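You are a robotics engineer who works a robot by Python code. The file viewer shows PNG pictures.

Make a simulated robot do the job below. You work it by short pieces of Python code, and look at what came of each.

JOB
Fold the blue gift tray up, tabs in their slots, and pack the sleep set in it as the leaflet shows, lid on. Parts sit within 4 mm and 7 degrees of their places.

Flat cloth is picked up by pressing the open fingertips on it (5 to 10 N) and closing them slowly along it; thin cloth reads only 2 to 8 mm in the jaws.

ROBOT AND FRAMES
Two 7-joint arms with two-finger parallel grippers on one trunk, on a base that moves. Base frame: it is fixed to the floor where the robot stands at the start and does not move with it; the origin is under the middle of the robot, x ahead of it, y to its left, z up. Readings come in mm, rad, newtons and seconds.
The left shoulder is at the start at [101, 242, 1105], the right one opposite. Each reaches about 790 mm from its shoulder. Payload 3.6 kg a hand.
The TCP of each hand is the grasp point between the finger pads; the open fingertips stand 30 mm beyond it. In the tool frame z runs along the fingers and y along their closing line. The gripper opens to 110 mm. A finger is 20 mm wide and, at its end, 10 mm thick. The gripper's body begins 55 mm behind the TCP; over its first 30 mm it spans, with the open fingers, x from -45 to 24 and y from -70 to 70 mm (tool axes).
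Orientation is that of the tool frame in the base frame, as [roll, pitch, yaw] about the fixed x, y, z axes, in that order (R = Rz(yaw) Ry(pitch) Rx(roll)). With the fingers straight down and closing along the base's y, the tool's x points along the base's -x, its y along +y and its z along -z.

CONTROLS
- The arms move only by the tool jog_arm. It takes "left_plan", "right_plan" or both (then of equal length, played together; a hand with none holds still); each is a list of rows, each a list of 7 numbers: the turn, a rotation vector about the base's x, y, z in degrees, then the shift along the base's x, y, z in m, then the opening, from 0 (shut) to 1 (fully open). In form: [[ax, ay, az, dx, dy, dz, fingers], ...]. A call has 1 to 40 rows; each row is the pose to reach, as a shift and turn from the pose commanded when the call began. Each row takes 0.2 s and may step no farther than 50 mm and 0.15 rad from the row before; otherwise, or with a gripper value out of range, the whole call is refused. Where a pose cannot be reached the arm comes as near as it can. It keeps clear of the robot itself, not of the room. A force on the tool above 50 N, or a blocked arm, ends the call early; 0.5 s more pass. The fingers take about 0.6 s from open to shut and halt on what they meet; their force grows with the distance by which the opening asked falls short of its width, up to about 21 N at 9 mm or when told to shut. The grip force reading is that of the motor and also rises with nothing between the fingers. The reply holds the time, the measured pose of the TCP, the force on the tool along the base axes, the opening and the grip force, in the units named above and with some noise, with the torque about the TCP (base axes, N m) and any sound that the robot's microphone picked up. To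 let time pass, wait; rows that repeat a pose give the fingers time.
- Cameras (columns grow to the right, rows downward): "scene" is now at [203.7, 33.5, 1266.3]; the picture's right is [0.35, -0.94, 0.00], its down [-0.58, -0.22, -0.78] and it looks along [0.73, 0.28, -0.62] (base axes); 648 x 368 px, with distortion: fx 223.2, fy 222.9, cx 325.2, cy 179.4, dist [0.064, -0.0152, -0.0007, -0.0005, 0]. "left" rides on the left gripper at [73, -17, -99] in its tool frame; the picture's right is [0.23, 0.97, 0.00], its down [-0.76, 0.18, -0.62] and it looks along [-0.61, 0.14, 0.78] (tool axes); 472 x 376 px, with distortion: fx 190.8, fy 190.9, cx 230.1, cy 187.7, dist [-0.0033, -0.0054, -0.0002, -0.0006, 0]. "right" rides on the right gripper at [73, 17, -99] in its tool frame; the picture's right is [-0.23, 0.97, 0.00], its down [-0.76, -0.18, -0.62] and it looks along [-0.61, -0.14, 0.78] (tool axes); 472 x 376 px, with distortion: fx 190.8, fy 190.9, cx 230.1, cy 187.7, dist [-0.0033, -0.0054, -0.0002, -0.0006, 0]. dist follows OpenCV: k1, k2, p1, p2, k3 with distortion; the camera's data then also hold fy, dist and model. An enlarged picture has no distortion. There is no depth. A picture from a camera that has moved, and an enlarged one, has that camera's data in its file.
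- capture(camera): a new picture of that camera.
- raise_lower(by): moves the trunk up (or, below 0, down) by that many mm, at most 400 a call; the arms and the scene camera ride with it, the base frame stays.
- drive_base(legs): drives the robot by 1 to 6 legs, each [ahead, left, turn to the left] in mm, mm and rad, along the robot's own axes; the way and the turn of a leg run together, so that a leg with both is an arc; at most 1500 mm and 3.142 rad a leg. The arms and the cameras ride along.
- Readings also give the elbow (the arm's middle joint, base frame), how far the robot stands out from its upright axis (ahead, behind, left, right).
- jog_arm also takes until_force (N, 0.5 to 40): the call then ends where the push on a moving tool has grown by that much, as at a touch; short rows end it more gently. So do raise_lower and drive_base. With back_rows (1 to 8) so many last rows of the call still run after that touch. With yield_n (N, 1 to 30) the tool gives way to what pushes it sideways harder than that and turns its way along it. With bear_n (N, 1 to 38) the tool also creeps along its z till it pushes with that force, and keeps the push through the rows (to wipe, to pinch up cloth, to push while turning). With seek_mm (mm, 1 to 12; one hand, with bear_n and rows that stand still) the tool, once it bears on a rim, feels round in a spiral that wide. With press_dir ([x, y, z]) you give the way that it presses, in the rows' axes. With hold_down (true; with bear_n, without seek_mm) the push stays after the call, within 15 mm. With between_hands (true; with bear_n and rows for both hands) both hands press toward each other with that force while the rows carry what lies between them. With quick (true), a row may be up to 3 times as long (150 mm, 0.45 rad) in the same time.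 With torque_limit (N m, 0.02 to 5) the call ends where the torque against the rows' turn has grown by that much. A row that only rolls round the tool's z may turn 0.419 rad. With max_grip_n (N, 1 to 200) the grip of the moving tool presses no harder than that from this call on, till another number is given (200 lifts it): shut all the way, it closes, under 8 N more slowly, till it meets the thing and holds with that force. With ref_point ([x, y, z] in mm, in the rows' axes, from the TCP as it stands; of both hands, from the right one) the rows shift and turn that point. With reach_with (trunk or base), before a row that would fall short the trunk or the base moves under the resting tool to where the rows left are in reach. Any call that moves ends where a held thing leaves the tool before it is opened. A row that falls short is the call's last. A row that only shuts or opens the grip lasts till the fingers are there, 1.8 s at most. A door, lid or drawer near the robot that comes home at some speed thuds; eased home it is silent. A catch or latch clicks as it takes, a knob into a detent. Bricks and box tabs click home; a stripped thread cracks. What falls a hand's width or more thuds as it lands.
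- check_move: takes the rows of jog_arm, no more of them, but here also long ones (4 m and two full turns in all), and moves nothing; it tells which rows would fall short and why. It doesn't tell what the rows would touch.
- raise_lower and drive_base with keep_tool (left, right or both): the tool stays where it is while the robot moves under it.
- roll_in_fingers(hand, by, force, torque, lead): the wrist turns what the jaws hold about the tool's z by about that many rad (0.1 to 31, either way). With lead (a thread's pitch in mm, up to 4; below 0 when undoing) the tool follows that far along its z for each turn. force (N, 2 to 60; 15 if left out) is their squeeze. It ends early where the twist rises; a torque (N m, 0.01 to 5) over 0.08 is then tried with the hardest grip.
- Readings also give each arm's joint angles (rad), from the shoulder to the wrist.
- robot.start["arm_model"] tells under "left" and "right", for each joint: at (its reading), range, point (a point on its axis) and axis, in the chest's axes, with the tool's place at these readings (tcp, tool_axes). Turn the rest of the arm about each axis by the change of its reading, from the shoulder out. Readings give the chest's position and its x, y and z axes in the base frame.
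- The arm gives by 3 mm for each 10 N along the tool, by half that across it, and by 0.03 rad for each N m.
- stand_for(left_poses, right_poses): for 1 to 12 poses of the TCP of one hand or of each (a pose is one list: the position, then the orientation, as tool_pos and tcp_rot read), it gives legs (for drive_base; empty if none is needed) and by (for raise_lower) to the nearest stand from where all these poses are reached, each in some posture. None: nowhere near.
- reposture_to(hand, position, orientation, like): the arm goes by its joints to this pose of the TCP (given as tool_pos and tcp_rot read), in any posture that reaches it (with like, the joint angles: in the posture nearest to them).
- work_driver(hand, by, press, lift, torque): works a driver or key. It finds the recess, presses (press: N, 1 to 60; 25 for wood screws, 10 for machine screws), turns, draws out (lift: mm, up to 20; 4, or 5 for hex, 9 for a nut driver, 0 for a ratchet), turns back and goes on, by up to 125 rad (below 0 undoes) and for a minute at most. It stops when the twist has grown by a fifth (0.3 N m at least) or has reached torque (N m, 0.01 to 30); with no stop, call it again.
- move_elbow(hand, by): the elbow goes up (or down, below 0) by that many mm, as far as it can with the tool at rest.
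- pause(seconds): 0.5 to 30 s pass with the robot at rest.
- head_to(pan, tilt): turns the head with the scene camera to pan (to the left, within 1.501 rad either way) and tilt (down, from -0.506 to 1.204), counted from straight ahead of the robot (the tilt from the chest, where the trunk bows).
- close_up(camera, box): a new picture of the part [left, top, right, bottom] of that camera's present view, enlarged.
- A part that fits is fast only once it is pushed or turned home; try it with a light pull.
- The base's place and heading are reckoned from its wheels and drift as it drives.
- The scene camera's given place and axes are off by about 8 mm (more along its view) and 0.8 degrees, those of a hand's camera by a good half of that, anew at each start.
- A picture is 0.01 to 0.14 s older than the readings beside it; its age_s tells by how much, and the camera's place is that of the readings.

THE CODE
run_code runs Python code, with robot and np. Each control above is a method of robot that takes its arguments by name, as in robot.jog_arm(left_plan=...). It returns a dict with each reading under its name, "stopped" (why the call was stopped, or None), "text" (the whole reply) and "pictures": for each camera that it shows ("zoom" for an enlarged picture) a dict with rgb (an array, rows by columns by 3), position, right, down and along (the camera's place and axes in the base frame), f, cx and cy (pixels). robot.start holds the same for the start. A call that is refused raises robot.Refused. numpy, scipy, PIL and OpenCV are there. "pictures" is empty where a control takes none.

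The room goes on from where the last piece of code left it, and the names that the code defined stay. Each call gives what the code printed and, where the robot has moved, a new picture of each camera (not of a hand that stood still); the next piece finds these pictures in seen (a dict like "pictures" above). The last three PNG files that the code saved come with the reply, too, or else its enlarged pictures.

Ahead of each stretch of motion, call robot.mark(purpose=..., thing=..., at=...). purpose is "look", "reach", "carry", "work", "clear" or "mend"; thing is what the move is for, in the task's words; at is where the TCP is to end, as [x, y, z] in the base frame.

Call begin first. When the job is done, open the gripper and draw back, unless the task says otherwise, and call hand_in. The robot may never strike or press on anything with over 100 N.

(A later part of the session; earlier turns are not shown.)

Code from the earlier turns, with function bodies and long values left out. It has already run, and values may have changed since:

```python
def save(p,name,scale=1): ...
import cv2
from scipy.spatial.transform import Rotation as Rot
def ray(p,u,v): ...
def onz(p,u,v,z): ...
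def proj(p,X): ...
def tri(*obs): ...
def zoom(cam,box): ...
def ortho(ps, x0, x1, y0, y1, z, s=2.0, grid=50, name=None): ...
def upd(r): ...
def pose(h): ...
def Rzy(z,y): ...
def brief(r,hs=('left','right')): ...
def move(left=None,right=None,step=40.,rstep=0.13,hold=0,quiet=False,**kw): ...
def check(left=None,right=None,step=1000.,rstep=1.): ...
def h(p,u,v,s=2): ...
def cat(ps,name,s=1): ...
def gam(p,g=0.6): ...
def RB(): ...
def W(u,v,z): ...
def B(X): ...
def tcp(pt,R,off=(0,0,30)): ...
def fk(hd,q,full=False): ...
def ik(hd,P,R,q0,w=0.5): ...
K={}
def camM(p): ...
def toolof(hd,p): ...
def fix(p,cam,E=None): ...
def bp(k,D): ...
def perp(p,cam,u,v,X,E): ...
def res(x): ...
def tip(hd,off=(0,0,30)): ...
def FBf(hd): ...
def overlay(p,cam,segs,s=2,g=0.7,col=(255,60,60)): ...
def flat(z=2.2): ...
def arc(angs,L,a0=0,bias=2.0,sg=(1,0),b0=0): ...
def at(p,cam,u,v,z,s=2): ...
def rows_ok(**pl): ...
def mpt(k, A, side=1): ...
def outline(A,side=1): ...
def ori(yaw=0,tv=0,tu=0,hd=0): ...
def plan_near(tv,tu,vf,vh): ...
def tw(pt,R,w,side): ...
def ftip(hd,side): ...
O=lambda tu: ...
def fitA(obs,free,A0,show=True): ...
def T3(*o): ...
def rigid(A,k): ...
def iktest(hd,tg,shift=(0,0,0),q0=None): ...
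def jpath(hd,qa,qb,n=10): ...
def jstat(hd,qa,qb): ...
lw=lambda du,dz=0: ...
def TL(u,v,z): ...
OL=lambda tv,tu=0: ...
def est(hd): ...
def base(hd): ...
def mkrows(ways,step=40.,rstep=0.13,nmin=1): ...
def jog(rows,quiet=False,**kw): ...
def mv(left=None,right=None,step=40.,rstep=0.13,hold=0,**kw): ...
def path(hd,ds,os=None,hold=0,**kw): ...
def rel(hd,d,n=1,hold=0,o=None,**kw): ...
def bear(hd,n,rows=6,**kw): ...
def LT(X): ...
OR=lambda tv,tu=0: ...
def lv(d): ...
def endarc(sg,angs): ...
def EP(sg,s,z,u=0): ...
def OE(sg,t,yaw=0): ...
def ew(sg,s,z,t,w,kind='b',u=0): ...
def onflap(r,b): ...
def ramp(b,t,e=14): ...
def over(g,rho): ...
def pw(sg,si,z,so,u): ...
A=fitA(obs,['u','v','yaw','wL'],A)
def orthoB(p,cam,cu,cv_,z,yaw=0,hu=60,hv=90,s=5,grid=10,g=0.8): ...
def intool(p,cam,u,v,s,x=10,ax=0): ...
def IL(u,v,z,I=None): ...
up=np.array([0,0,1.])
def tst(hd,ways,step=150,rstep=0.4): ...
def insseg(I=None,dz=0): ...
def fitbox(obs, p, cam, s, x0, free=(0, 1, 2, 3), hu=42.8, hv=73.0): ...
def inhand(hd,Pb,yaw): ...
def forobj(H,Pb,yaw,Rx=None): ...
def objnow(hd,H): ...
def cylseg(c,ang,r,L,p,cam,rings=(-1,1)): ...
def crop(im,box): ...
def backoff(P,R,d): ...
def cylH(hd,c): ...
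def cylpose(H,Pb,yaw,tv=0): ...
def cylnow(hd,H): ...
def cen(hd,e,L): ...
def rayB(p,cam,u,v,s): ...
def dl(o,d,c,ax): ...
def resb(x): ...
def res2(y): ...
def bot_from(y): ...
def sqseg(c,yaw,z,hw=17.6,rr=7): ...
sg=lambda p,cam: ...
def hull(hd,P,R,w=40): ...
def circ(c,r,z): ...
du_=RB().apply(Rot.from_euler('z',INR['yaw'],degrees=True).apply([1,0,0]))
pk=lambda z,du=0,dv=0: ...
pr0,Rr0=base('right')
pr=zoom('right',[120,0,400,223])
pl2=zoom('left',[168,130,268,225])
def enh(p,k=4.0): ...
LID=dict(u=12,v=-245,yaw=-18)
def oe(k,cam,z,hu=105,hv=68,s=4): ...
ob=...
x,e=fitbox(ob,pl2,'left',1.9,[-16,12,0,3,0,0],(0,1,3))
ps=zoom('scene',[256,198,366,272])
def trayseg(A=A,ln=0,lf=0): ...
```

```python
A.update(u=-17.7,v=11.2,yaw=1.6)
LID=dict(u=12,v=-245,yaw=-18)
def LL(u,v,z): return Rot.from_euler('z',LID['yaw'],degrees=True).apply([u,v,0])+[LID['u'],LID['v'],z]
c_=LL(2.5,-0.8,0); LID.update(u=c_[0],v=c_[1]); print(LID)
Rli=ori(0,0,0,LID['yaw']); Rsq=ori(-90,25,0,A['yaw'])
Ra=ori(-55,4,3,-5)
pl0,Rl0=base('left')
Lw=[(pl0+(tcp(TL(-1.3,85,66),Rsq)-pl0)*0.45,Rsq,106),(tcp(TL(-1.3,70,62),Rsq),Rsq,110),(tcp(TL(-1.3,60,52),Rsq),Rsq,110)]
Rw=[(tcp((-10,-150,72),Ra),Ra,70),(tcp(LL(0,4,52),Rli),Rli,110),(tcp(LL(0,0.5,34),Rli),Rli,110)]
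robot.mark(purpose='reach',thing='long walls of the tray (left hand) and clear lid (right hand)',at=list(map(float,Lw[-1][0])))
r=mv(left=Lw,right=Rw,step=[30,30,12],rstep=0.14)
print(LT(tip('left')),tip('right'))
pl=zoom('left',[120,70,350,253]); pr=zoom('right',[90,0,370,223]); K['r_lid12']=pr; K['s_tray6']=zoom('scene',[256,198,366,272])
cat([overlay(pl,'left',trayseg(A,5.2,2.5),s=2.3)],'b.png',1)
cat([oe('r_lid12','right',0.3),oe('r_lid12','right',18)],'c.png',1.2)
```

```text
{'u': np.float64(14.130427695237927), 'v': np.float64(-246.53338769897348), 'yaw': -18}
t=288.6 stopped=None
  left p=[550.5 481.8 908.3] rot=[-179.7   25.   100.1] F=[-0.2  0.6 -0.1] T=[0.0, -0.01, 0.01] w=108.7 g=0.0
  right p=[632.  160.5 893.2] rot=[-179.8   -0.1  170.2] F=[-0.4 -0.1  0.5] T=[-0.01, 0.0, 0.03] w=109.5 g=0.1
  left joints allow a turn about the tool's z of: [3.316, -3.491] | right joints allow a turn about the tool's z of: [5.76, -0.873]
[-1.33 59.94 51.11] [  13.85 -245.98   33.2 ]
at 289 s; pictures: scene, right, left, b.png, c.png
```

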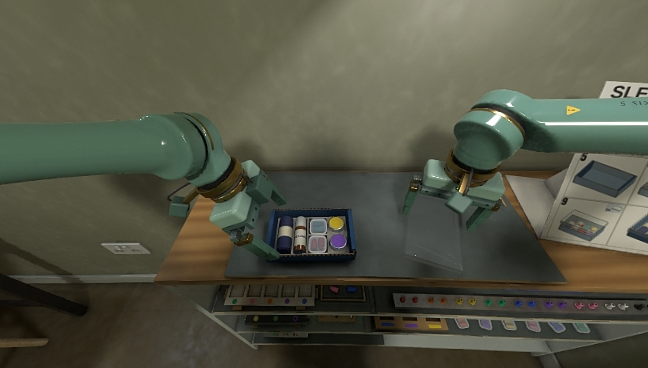

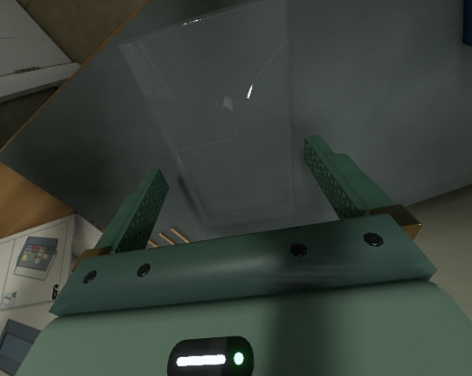

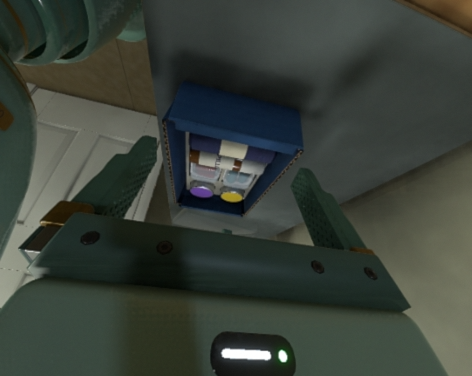

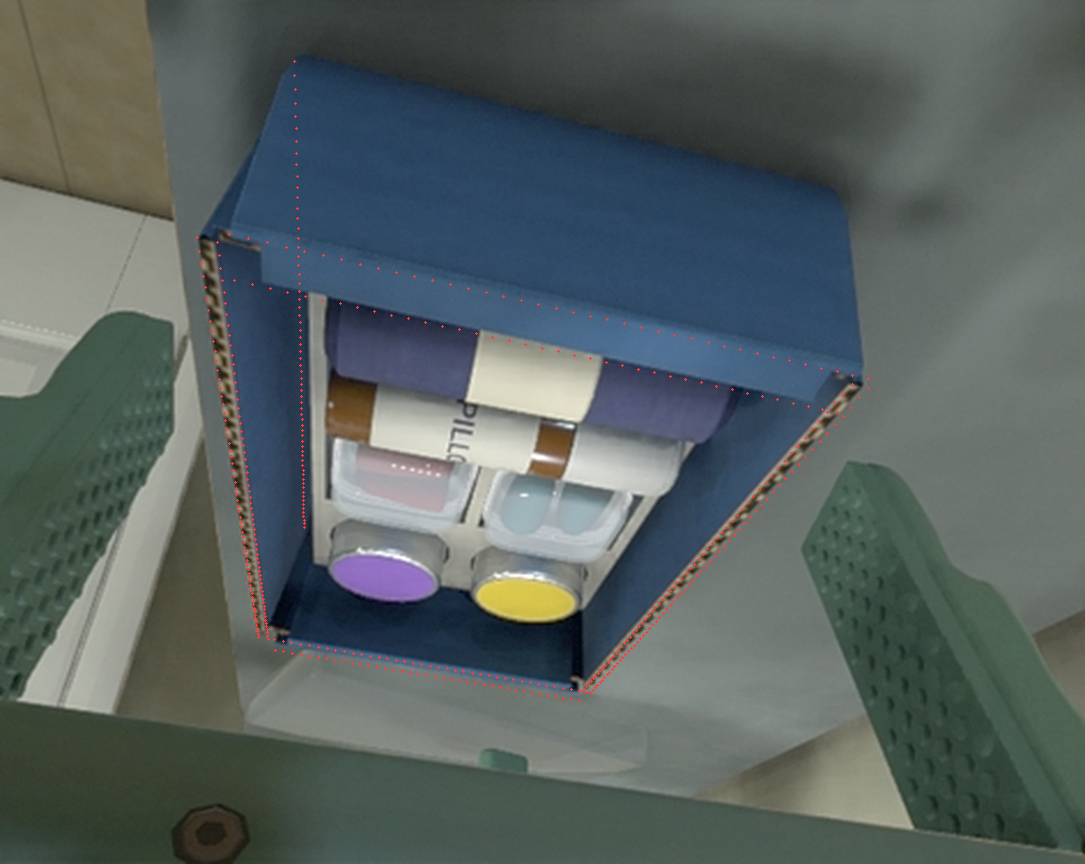

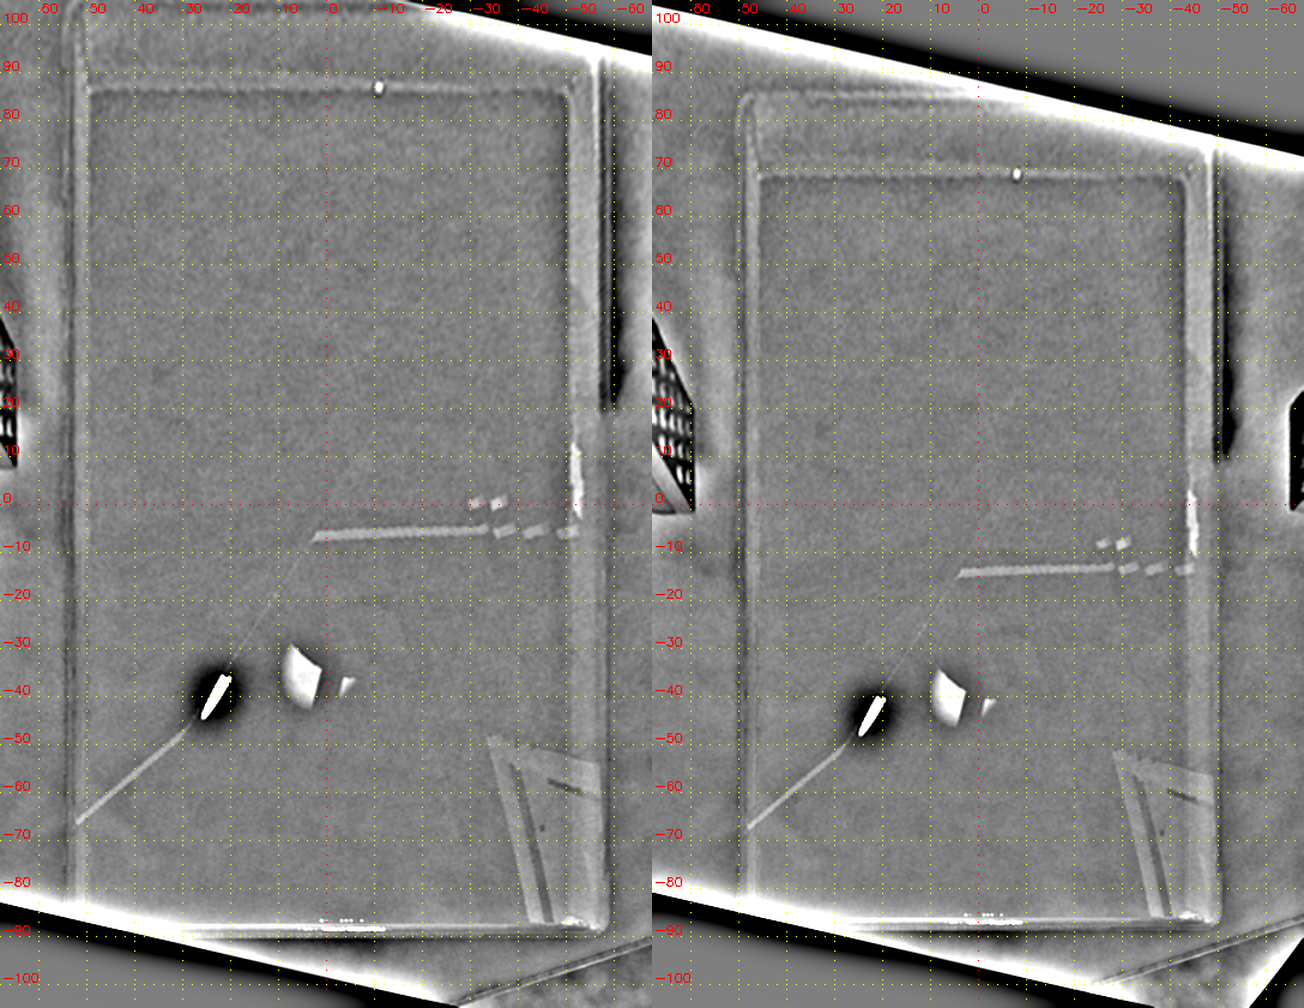

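```python
Pq=tcp(TL(-1.9,60,33),Rsq); Pq2=tcp(TL(-0.6,60,33),Rsq)
robot.mark(purpose='work',thing='long walls of the tray, press upright',at=list(map(float,Pq)))
r=mv(left=[(Pq,Rsq,110),(Pq,Rsq,104),(Pq2,Rsq,97),(Pq2,Rsq,90)],step=[6,6,6,6],hold=2)
print(LT(tip('left')))
pl=zoom('left',[120,70,350,253]); K['l_sq']=pl
r=path('left',[(0,0,0)]*3,[98,105,105])
pl2=zoom('left',[120,70,350,253]); ps=zoom('scene',[256,198,366,272])
cat([overlay(pl,'left',trayseg(A,0,0),s=1.7),overlay(pl2,'left',trayseg(A,0,0),s=1.7)],'b.png',1)
cat([overlay(ps,'scene',trayseg(A,0,0),s=2.2)],'a.png',1)
```

```text
t=291.4 stopped=None
  left p=[549.5 482.2 890. ] rot=[-179.9   25.1   99.9] F=[-0.1  0.  -0.2] T=[0.0, 0.03, -0.05] w=93.1 g=8.6
  left joints allow a turn about the tool's z of: [3.142, -3.491]
[-2.21 60.45 32.83]
t=292.6 stopped=None
  left p=[549.7 482.2 890.1] rot=[-179.9   25.    99.9] F=[-0.4  0.6  0. ] T=[0.01, 0.0, -0.01] w=105.3 g=0.1
  left joints allow a turn about the tool's z of: [3.142, -3.491]
at 293 s; pictures: scene, left, b.png, a.png
```

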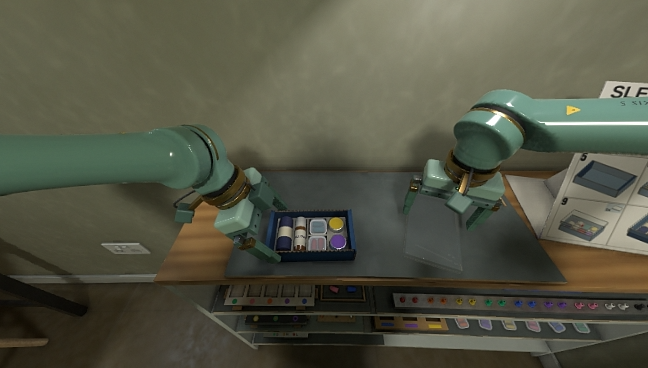

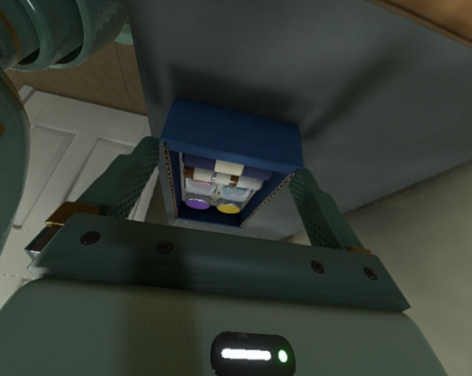

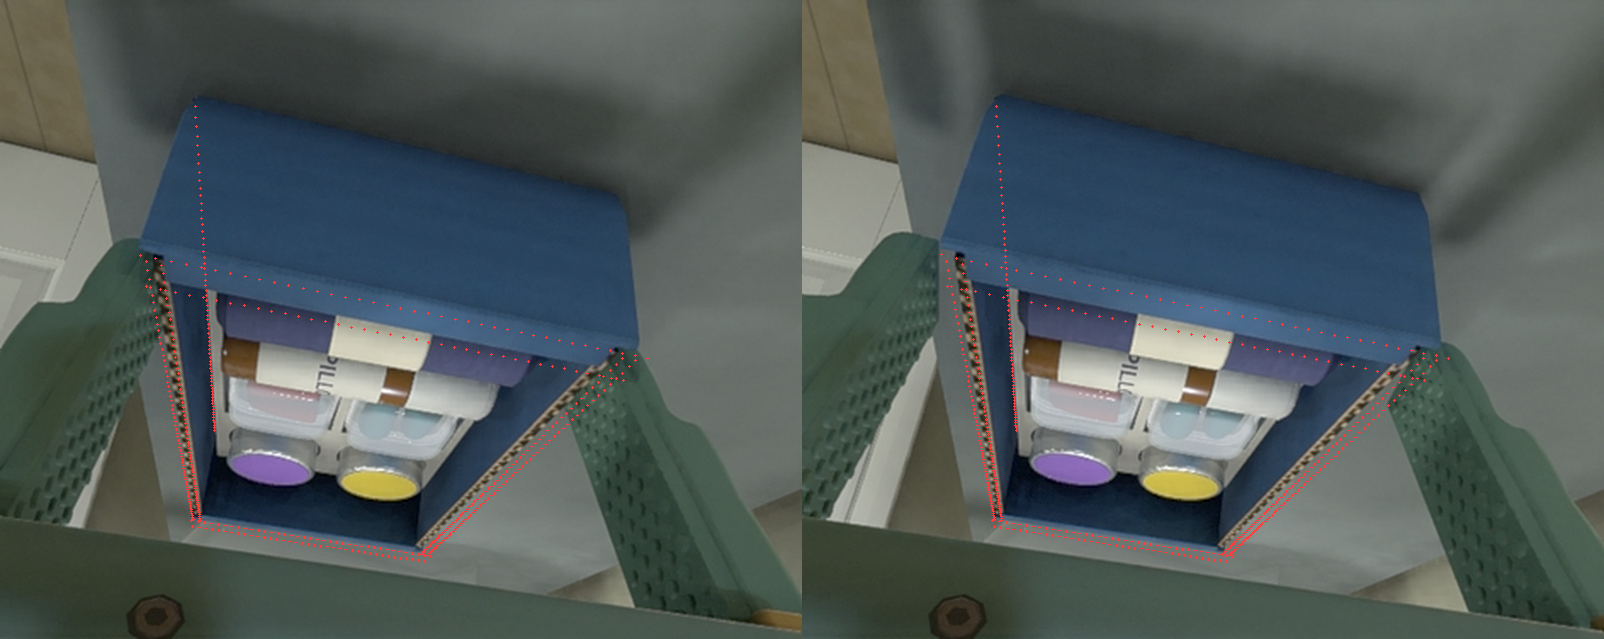

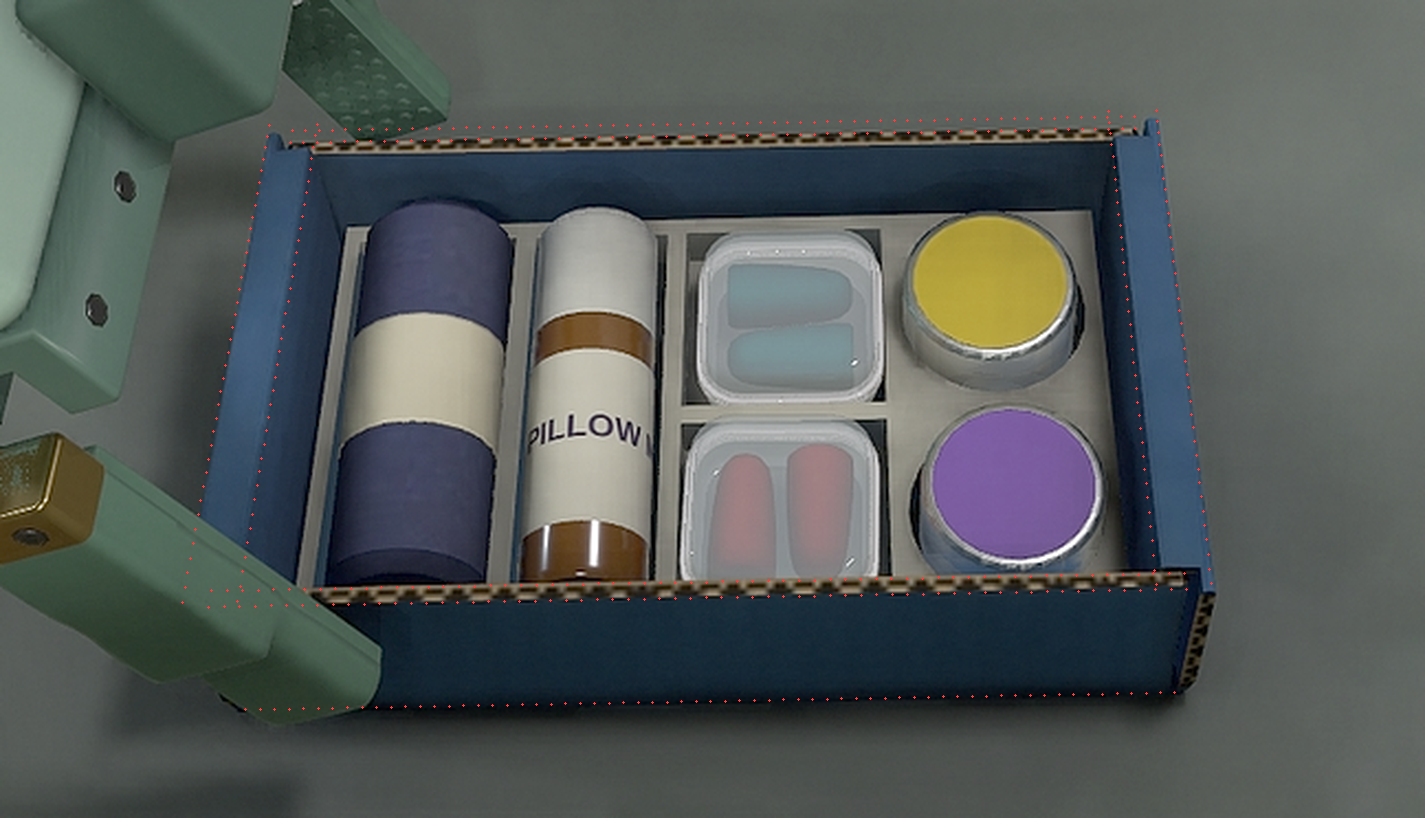

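```python
K['s_tray7']=ps
cat([orthoB(ps,'scene',A['u'],A['v'],16.8,A['yaw'],62,95,7.5,grid=10,g=0.65)],'a.png',1)
cat([orthoB(ps,'scene',A['u'],A['v'],41.3,A['yaw'],62,95,7.5,grid=10,g=0.65)],'b.png',1)
cat([orthoB(ps,'scene',A['u'],A['v'],0.5,A['yaw'],62,95,7.5,grid=10,g=0.65)],'c.png',1)
print(B(fix(ps,'scene')['position']))
```

```text
[-253.06  -22.88  429.43]
at 293 s; pictures: a.png, b.png, c.png
```

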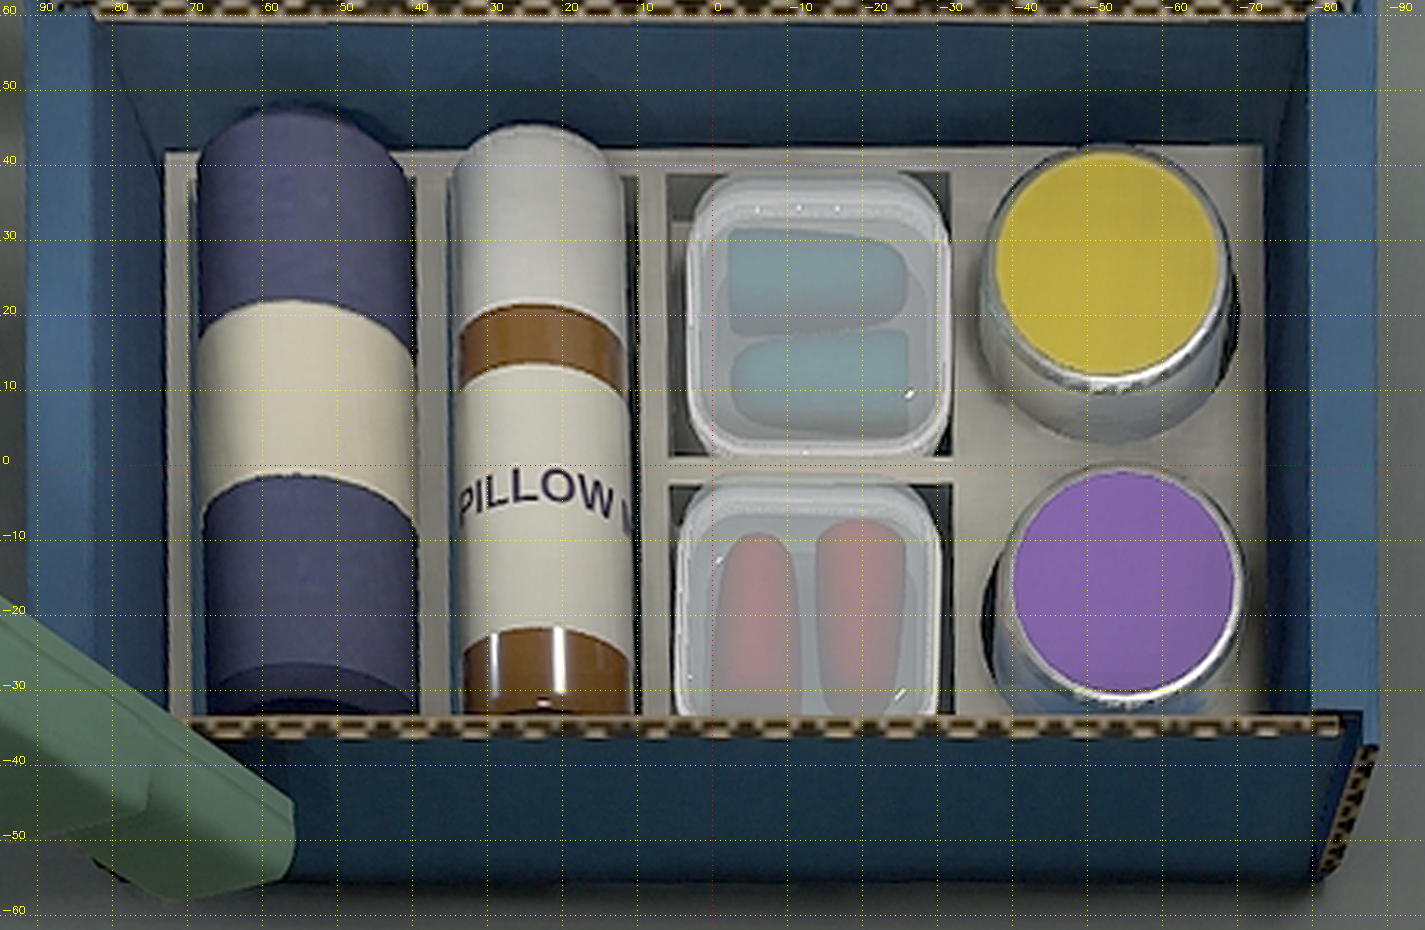

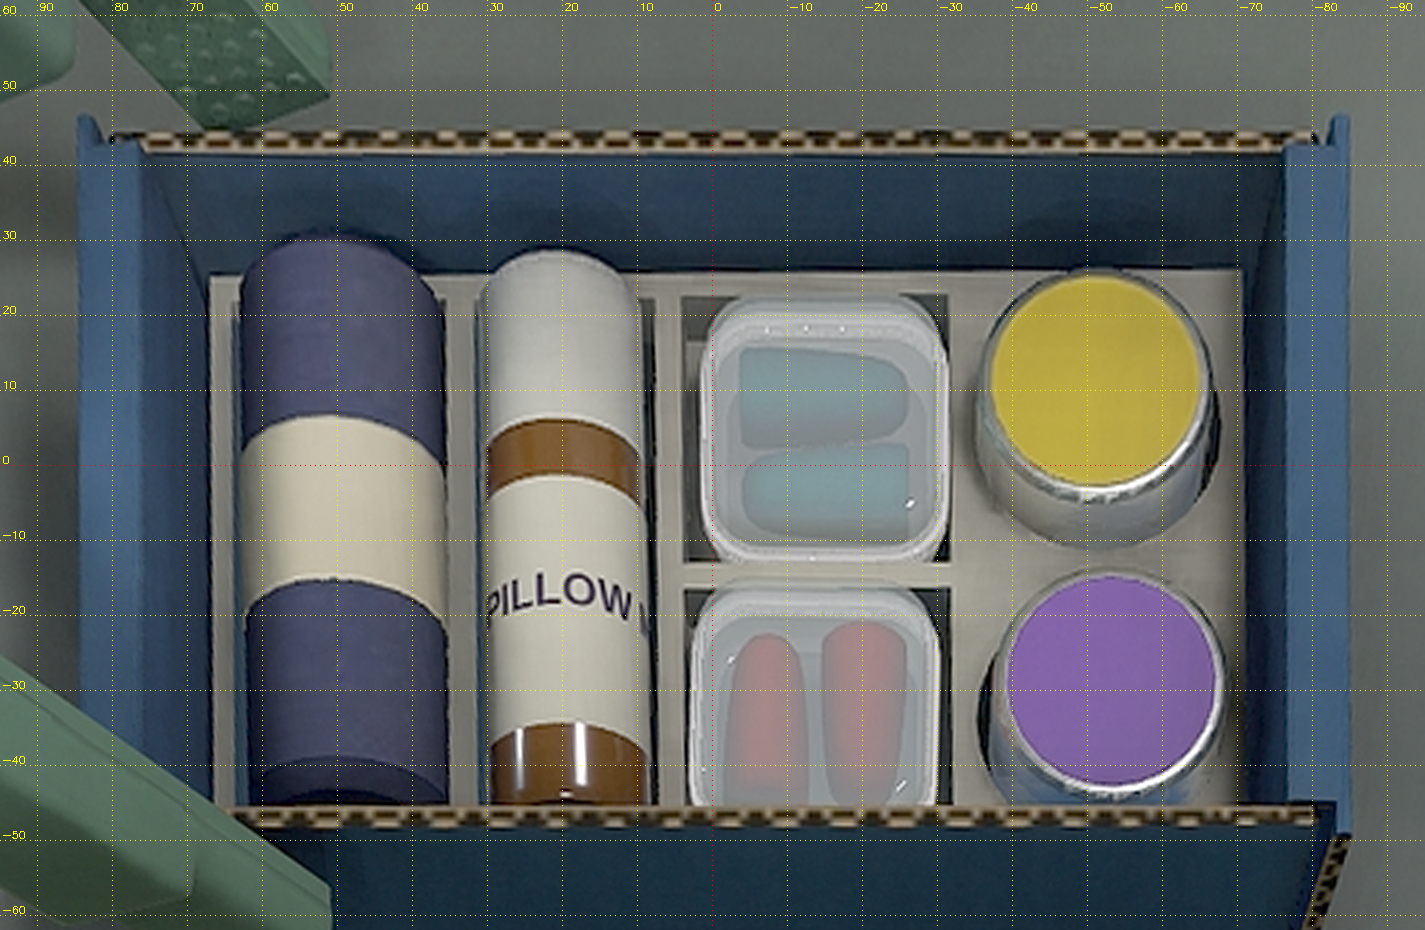

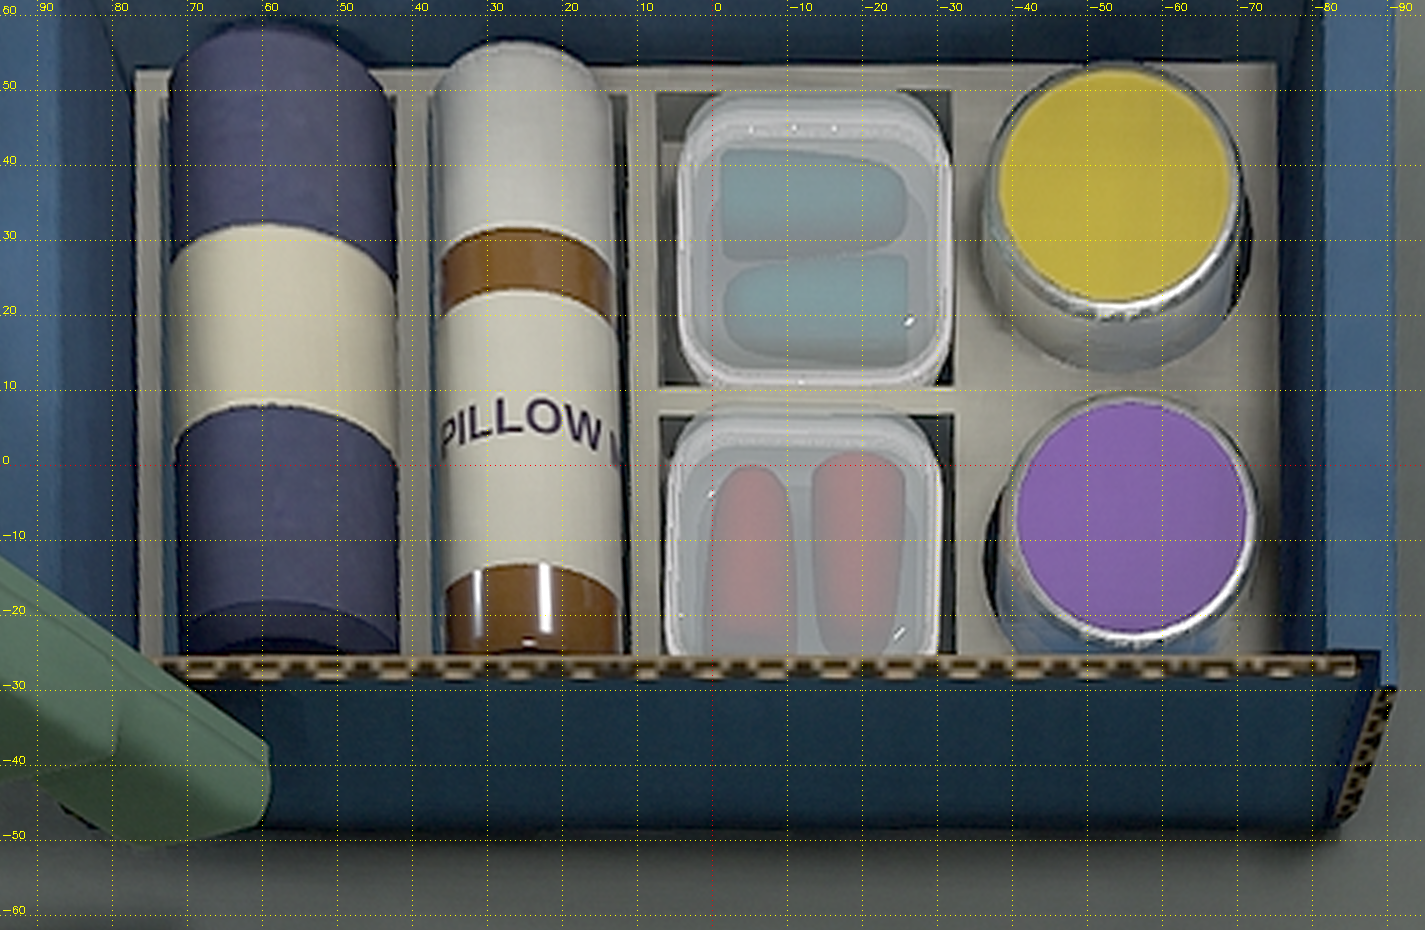

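```python
c_=LL(-0.8,0.2,0); LID.update(u=c_[0],v=c_[1],yaw=-18.2)
Rli=ori(0,0,0,LID['yaw']); Pg=tcp(LL(0,0.5,4.5),Rli)
Rp=ori(-90,25,0,A['yaw']); Ppark=tcp(TL(0,165,62),Rp)
robot.mark(purpose='clear',thing='long walls of the tray',at=list(map(float,Ppark)))
r=mv(left=[(tcp(TL(-1.5,78,52),Rp),Rp,106),(Ppark,Rp,106)],step=[14,35])
robot.mark(purpose='reach',thing='clear lid',at=list(map(float,Pg)))
r=mv(right=[(Pg+18*up,Rli,110),(Pg,Rli,110)],step=[6,4.5],until_force=4)
print(tip('right'),LL(0,0.5,4.5))
if tip('right')[2]<8:
    r=path('right',[(0,0,0)]*4,[102,92,92,92])
pr=zoom('right',[70,10,390,265]); K['r_lid13']=pr
cat([oe('r_lid13','right',0.3),oe('r_lid13','right',18)],'c.png',1.2)
```

```text
t=294.1 stopped=None
  left p=[533.  585.  919.5] rot=[179.6  25.2  99.8] F=[ 0.8 -1.1  0. ] T=[0.01, 0.0, -0.01] w=106.2 g=0.2
  left joints allow a turn about the tool's z of: [2.967, -3.491]
t=295.7 stopped=None
  right p=[632.7 160.3 864.6] rot=[-179.7    0.1  170.4] F=[ 0.7  0.1 -1.1] T=[0.05, -0.02, -0.04] w=109.5 g=0.2
  right joints allow a turn about the tool's z of: [5.76, -0.873]
[  14.56 -246.36    4.6 ] [  13.59 -245.62    4.5 ]
t=296.6 stopped=None
  right p=[632.3 160.3 864.4] rot=[-179.7    0.1  170.4] F=[ 0.6 -0.2  1.2] T=[0.06, 0.09, 0.02] w=102.4 g=20.7
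  right joints allow a turn about the tool's z of: [5.76, -0.873]
at 297 s; pictures: scene, right, left, c.png
```

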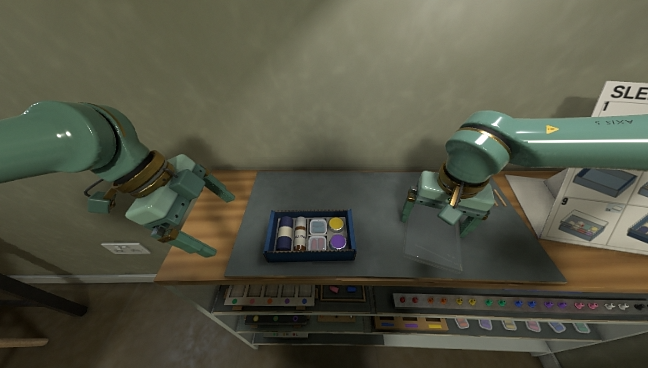

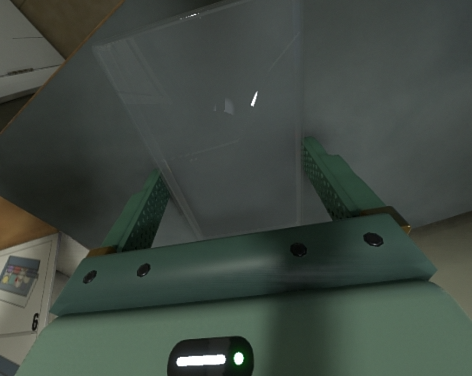

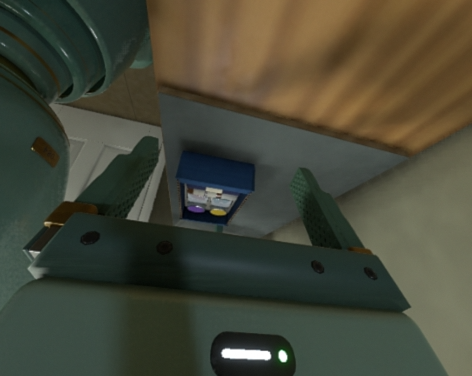

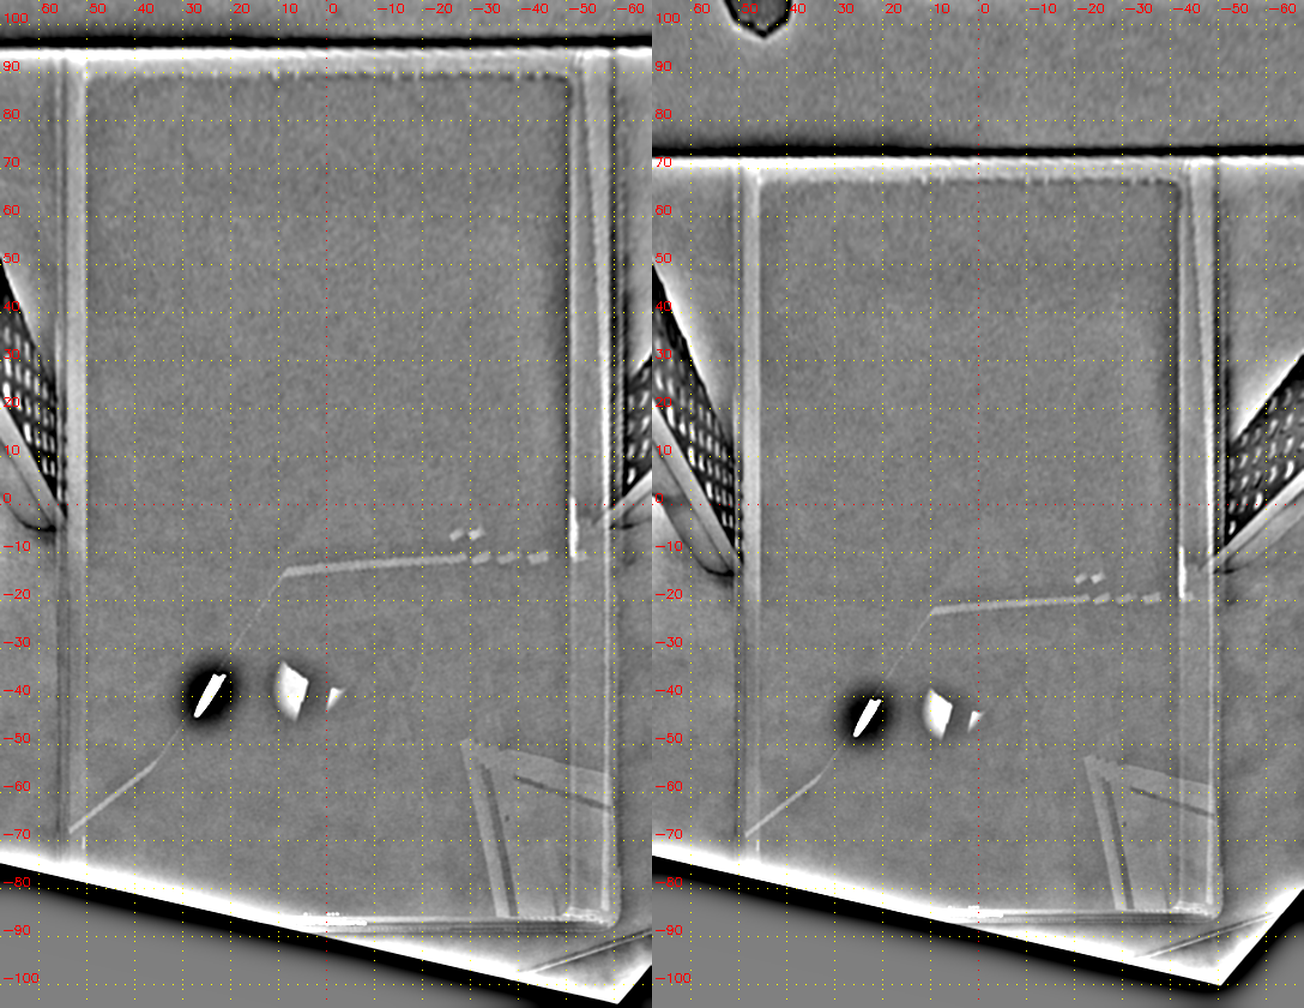

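```python
c0=LL(0.9,-0.1,0.3)
HL=inhand('right',c0,-18.1)
A.update(u=-18.5,v=10.9,yaw=1.6)
yl=A['yaw']-90
ws=[forobj(HL,c0+[0,1,14],-18.5),forobj(HL,c0+[-3,18,52],-27),forobj(HL,(-8,-110,72),-62),forobj(HL,TL(0,-8,62),yl+2),forobj(HL,TL(0,0,48.5),yl)]
robot.mark(purpose='carry',thing='clear lid over the tray',at=list(map(float,ws[-1][0])))
r=mv(right=[(*w,92) for w in ws],step=[8,18,30,28,8],rstep=0.13)
o_,e_=objnow('right',HL); print(o_,e_,TL(0,0,48.5),yl)
def lidseg(o,yaw):
    Rz=Rot.from_euler('z',yaw,degrees=True); rect=lambda a,b,z:[Rz.apply([x,y,z])+o for x,y in[(a,b),(a,-b),(-a,-b),(-a,b),(a,b)]]
    return [rect(89,52,0),rect(87.3,50.2,17.7)]
pr=zoom('right',[70,0,390,255]); ps=zoom('scene',[250,185,372,275]); pl=zoom('left',[160,135,280,231])
K['r_l1']=pr;K['s_l1']=ps;K['l_l1']=pl
cat([overlay(pr,'right',lidseg(o_,e_[2])+trayseg(A,-1,-1),s=2.5,g=0.6)],'a.png',1)
cat([overlay(ps,'scene',lidseg(o_,e_[2]),s=2.2,g=0.6)],'b.png',1)
cat([overlay(pl,'left',lidseg(o_,e_[2])+trayseg(A,-1,-1),s=2.3,g=0.6)],'c.png',1)
```

```text
t=300.6 stopped=None
  right p=[562.7 411.2 912. ] rot=[179.9   0.3 100. ] F=[ 0.1 -0.1 -0.7] T=[-0.02, 0.03, 0.0] w=102.4 g=21.6
  right joints allow a turn about the tool's z of: [4.014, -2.443]
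[-18.98  11.78  47.9 ] [  0.47  -0.28 -88.52] [-18.5  10.9  48.5] -88.4
at 301 s; pictures: scene, right, a.png, b.png, c.png
```

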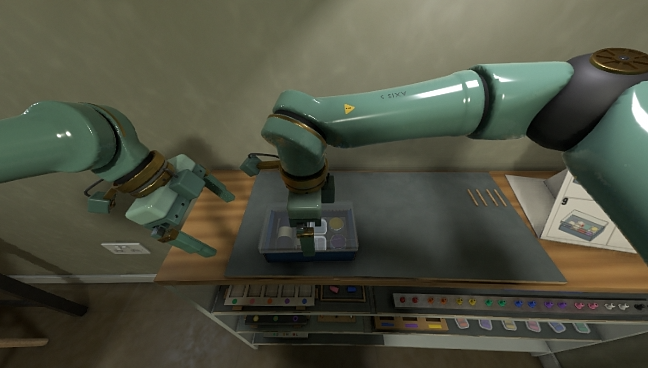

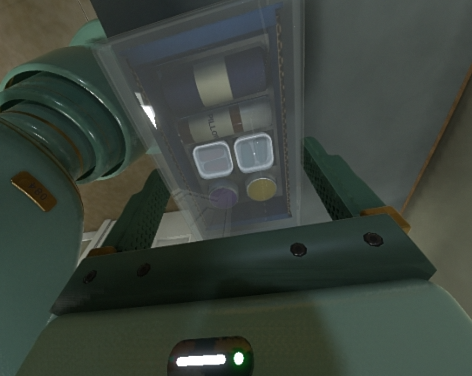

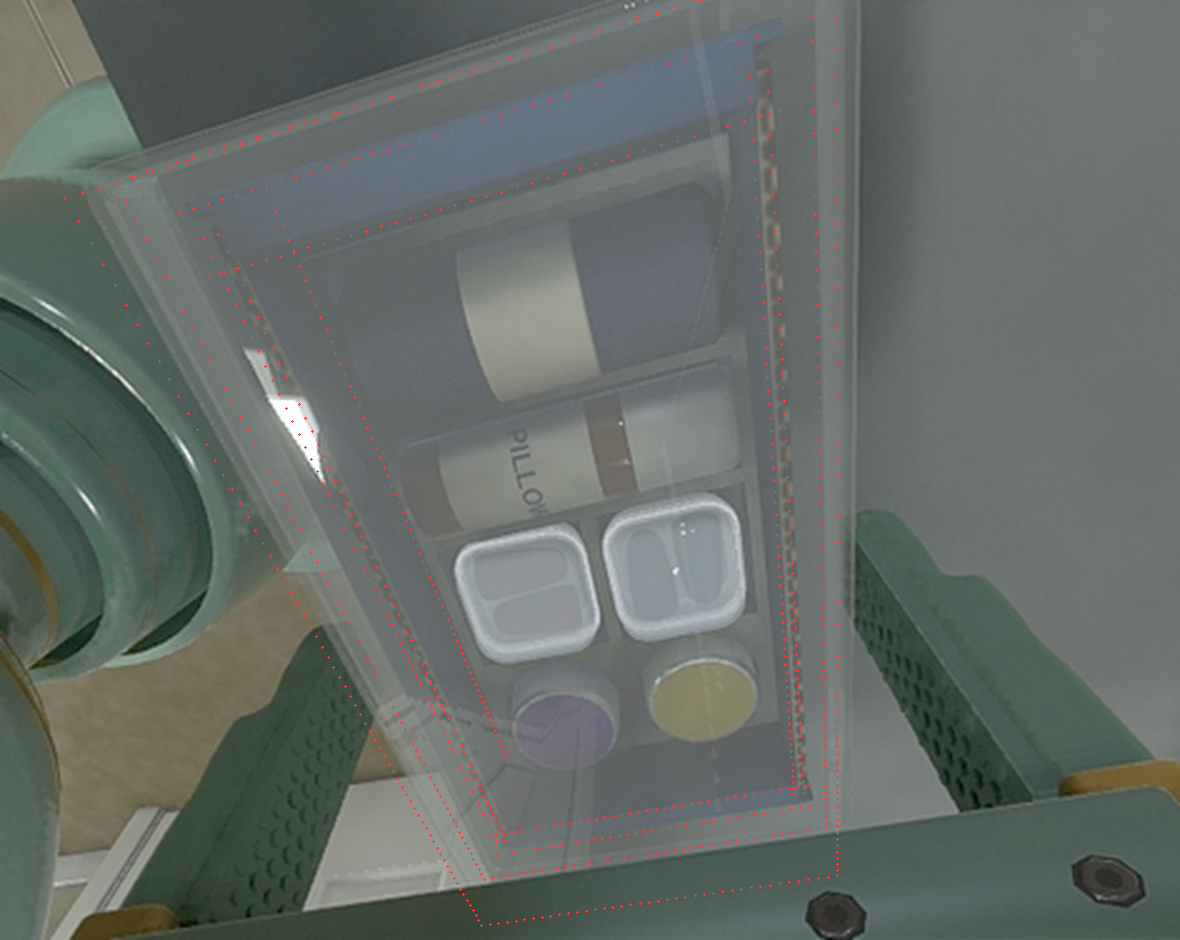

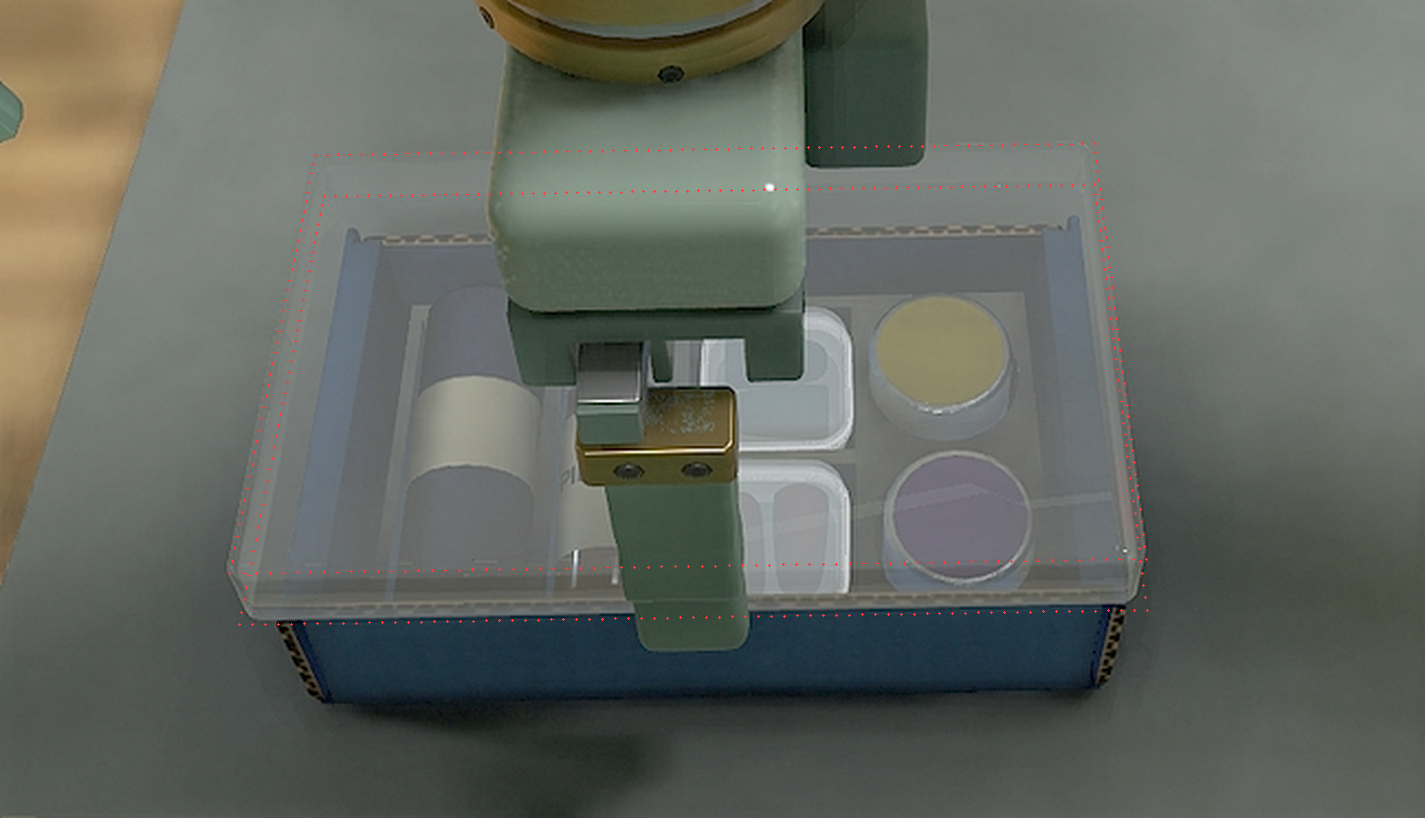

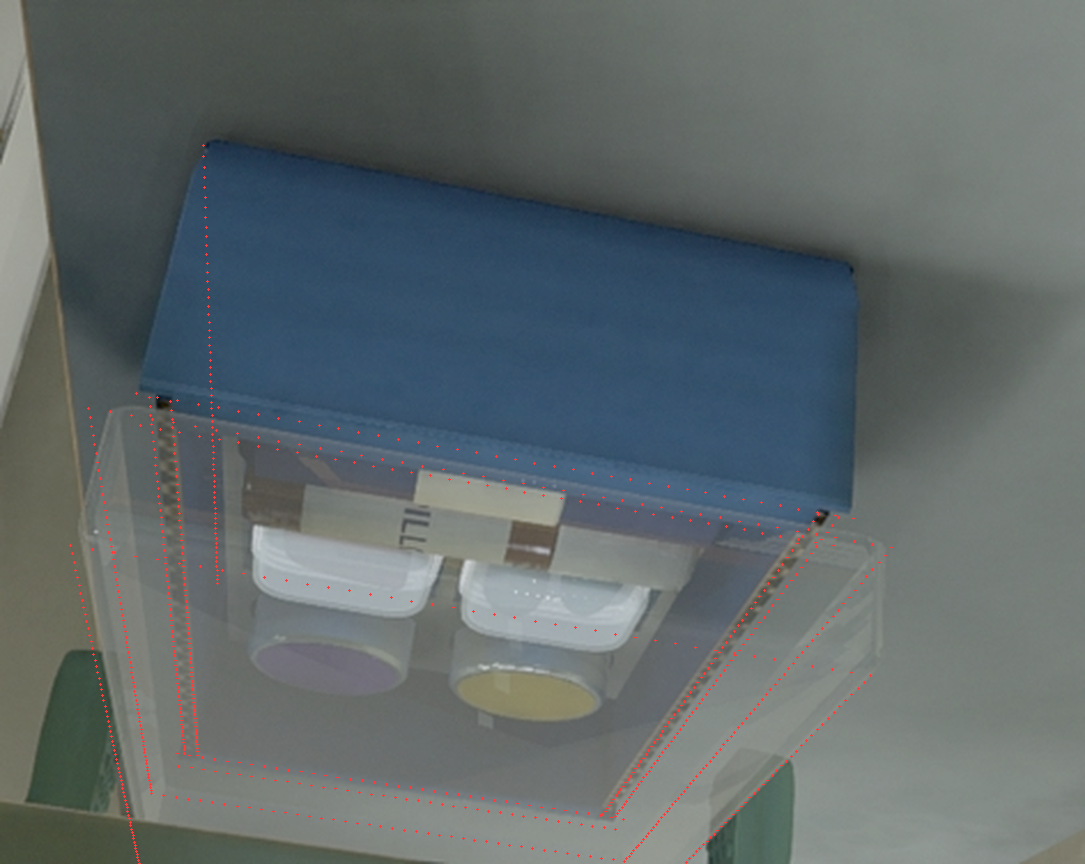

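```python
def oe2(p,cam,z,hu=62,hv=100,s=7,k=2.0):
    im=orthoB(p,cam,A['u'],A['v'],z,A['yaw'],hu,hv,s,grid=0,g=0.8); e=(0.55*enh(im,k).astype(float)+0.45*im).astype(np.uint8)
    for gu in range(-60,61,10):
        r_=int((hu-gu)*s); e[r_,::8]=(255,255,0) if gu else (255,0,0); cv2.putText(e,str(gu),(2,r_-2),0,0.4,(255,0,0),1)
    for gv in range(-90,91,10):
        c2=int((hv-gv)*s); e[::8,c2]=(255,255,0) if gv else (255,0,0); cv2.putText(e,str(gv),(c2+2,10),0,0.4,(255,0,0),1)
    return e
print(LT(B(fix(pr,'right')['position'])),LT(B(fix(pl,'left')['position'])),LT(tip('right')))
cat([oe2(pr,'right',47.9)],'a.png',1); cat([oe2(pr,'right',65.6)],'b.png',1); cat([oe2(pr,'right',41.5)],'c.png',1)
```

```text
[ 17.83  78.55 179.12] [-14.73 286.78 145.74] [-0.35  1.06 52.  ]
at 301 s; pictures: a.png, b.png, c.png
```

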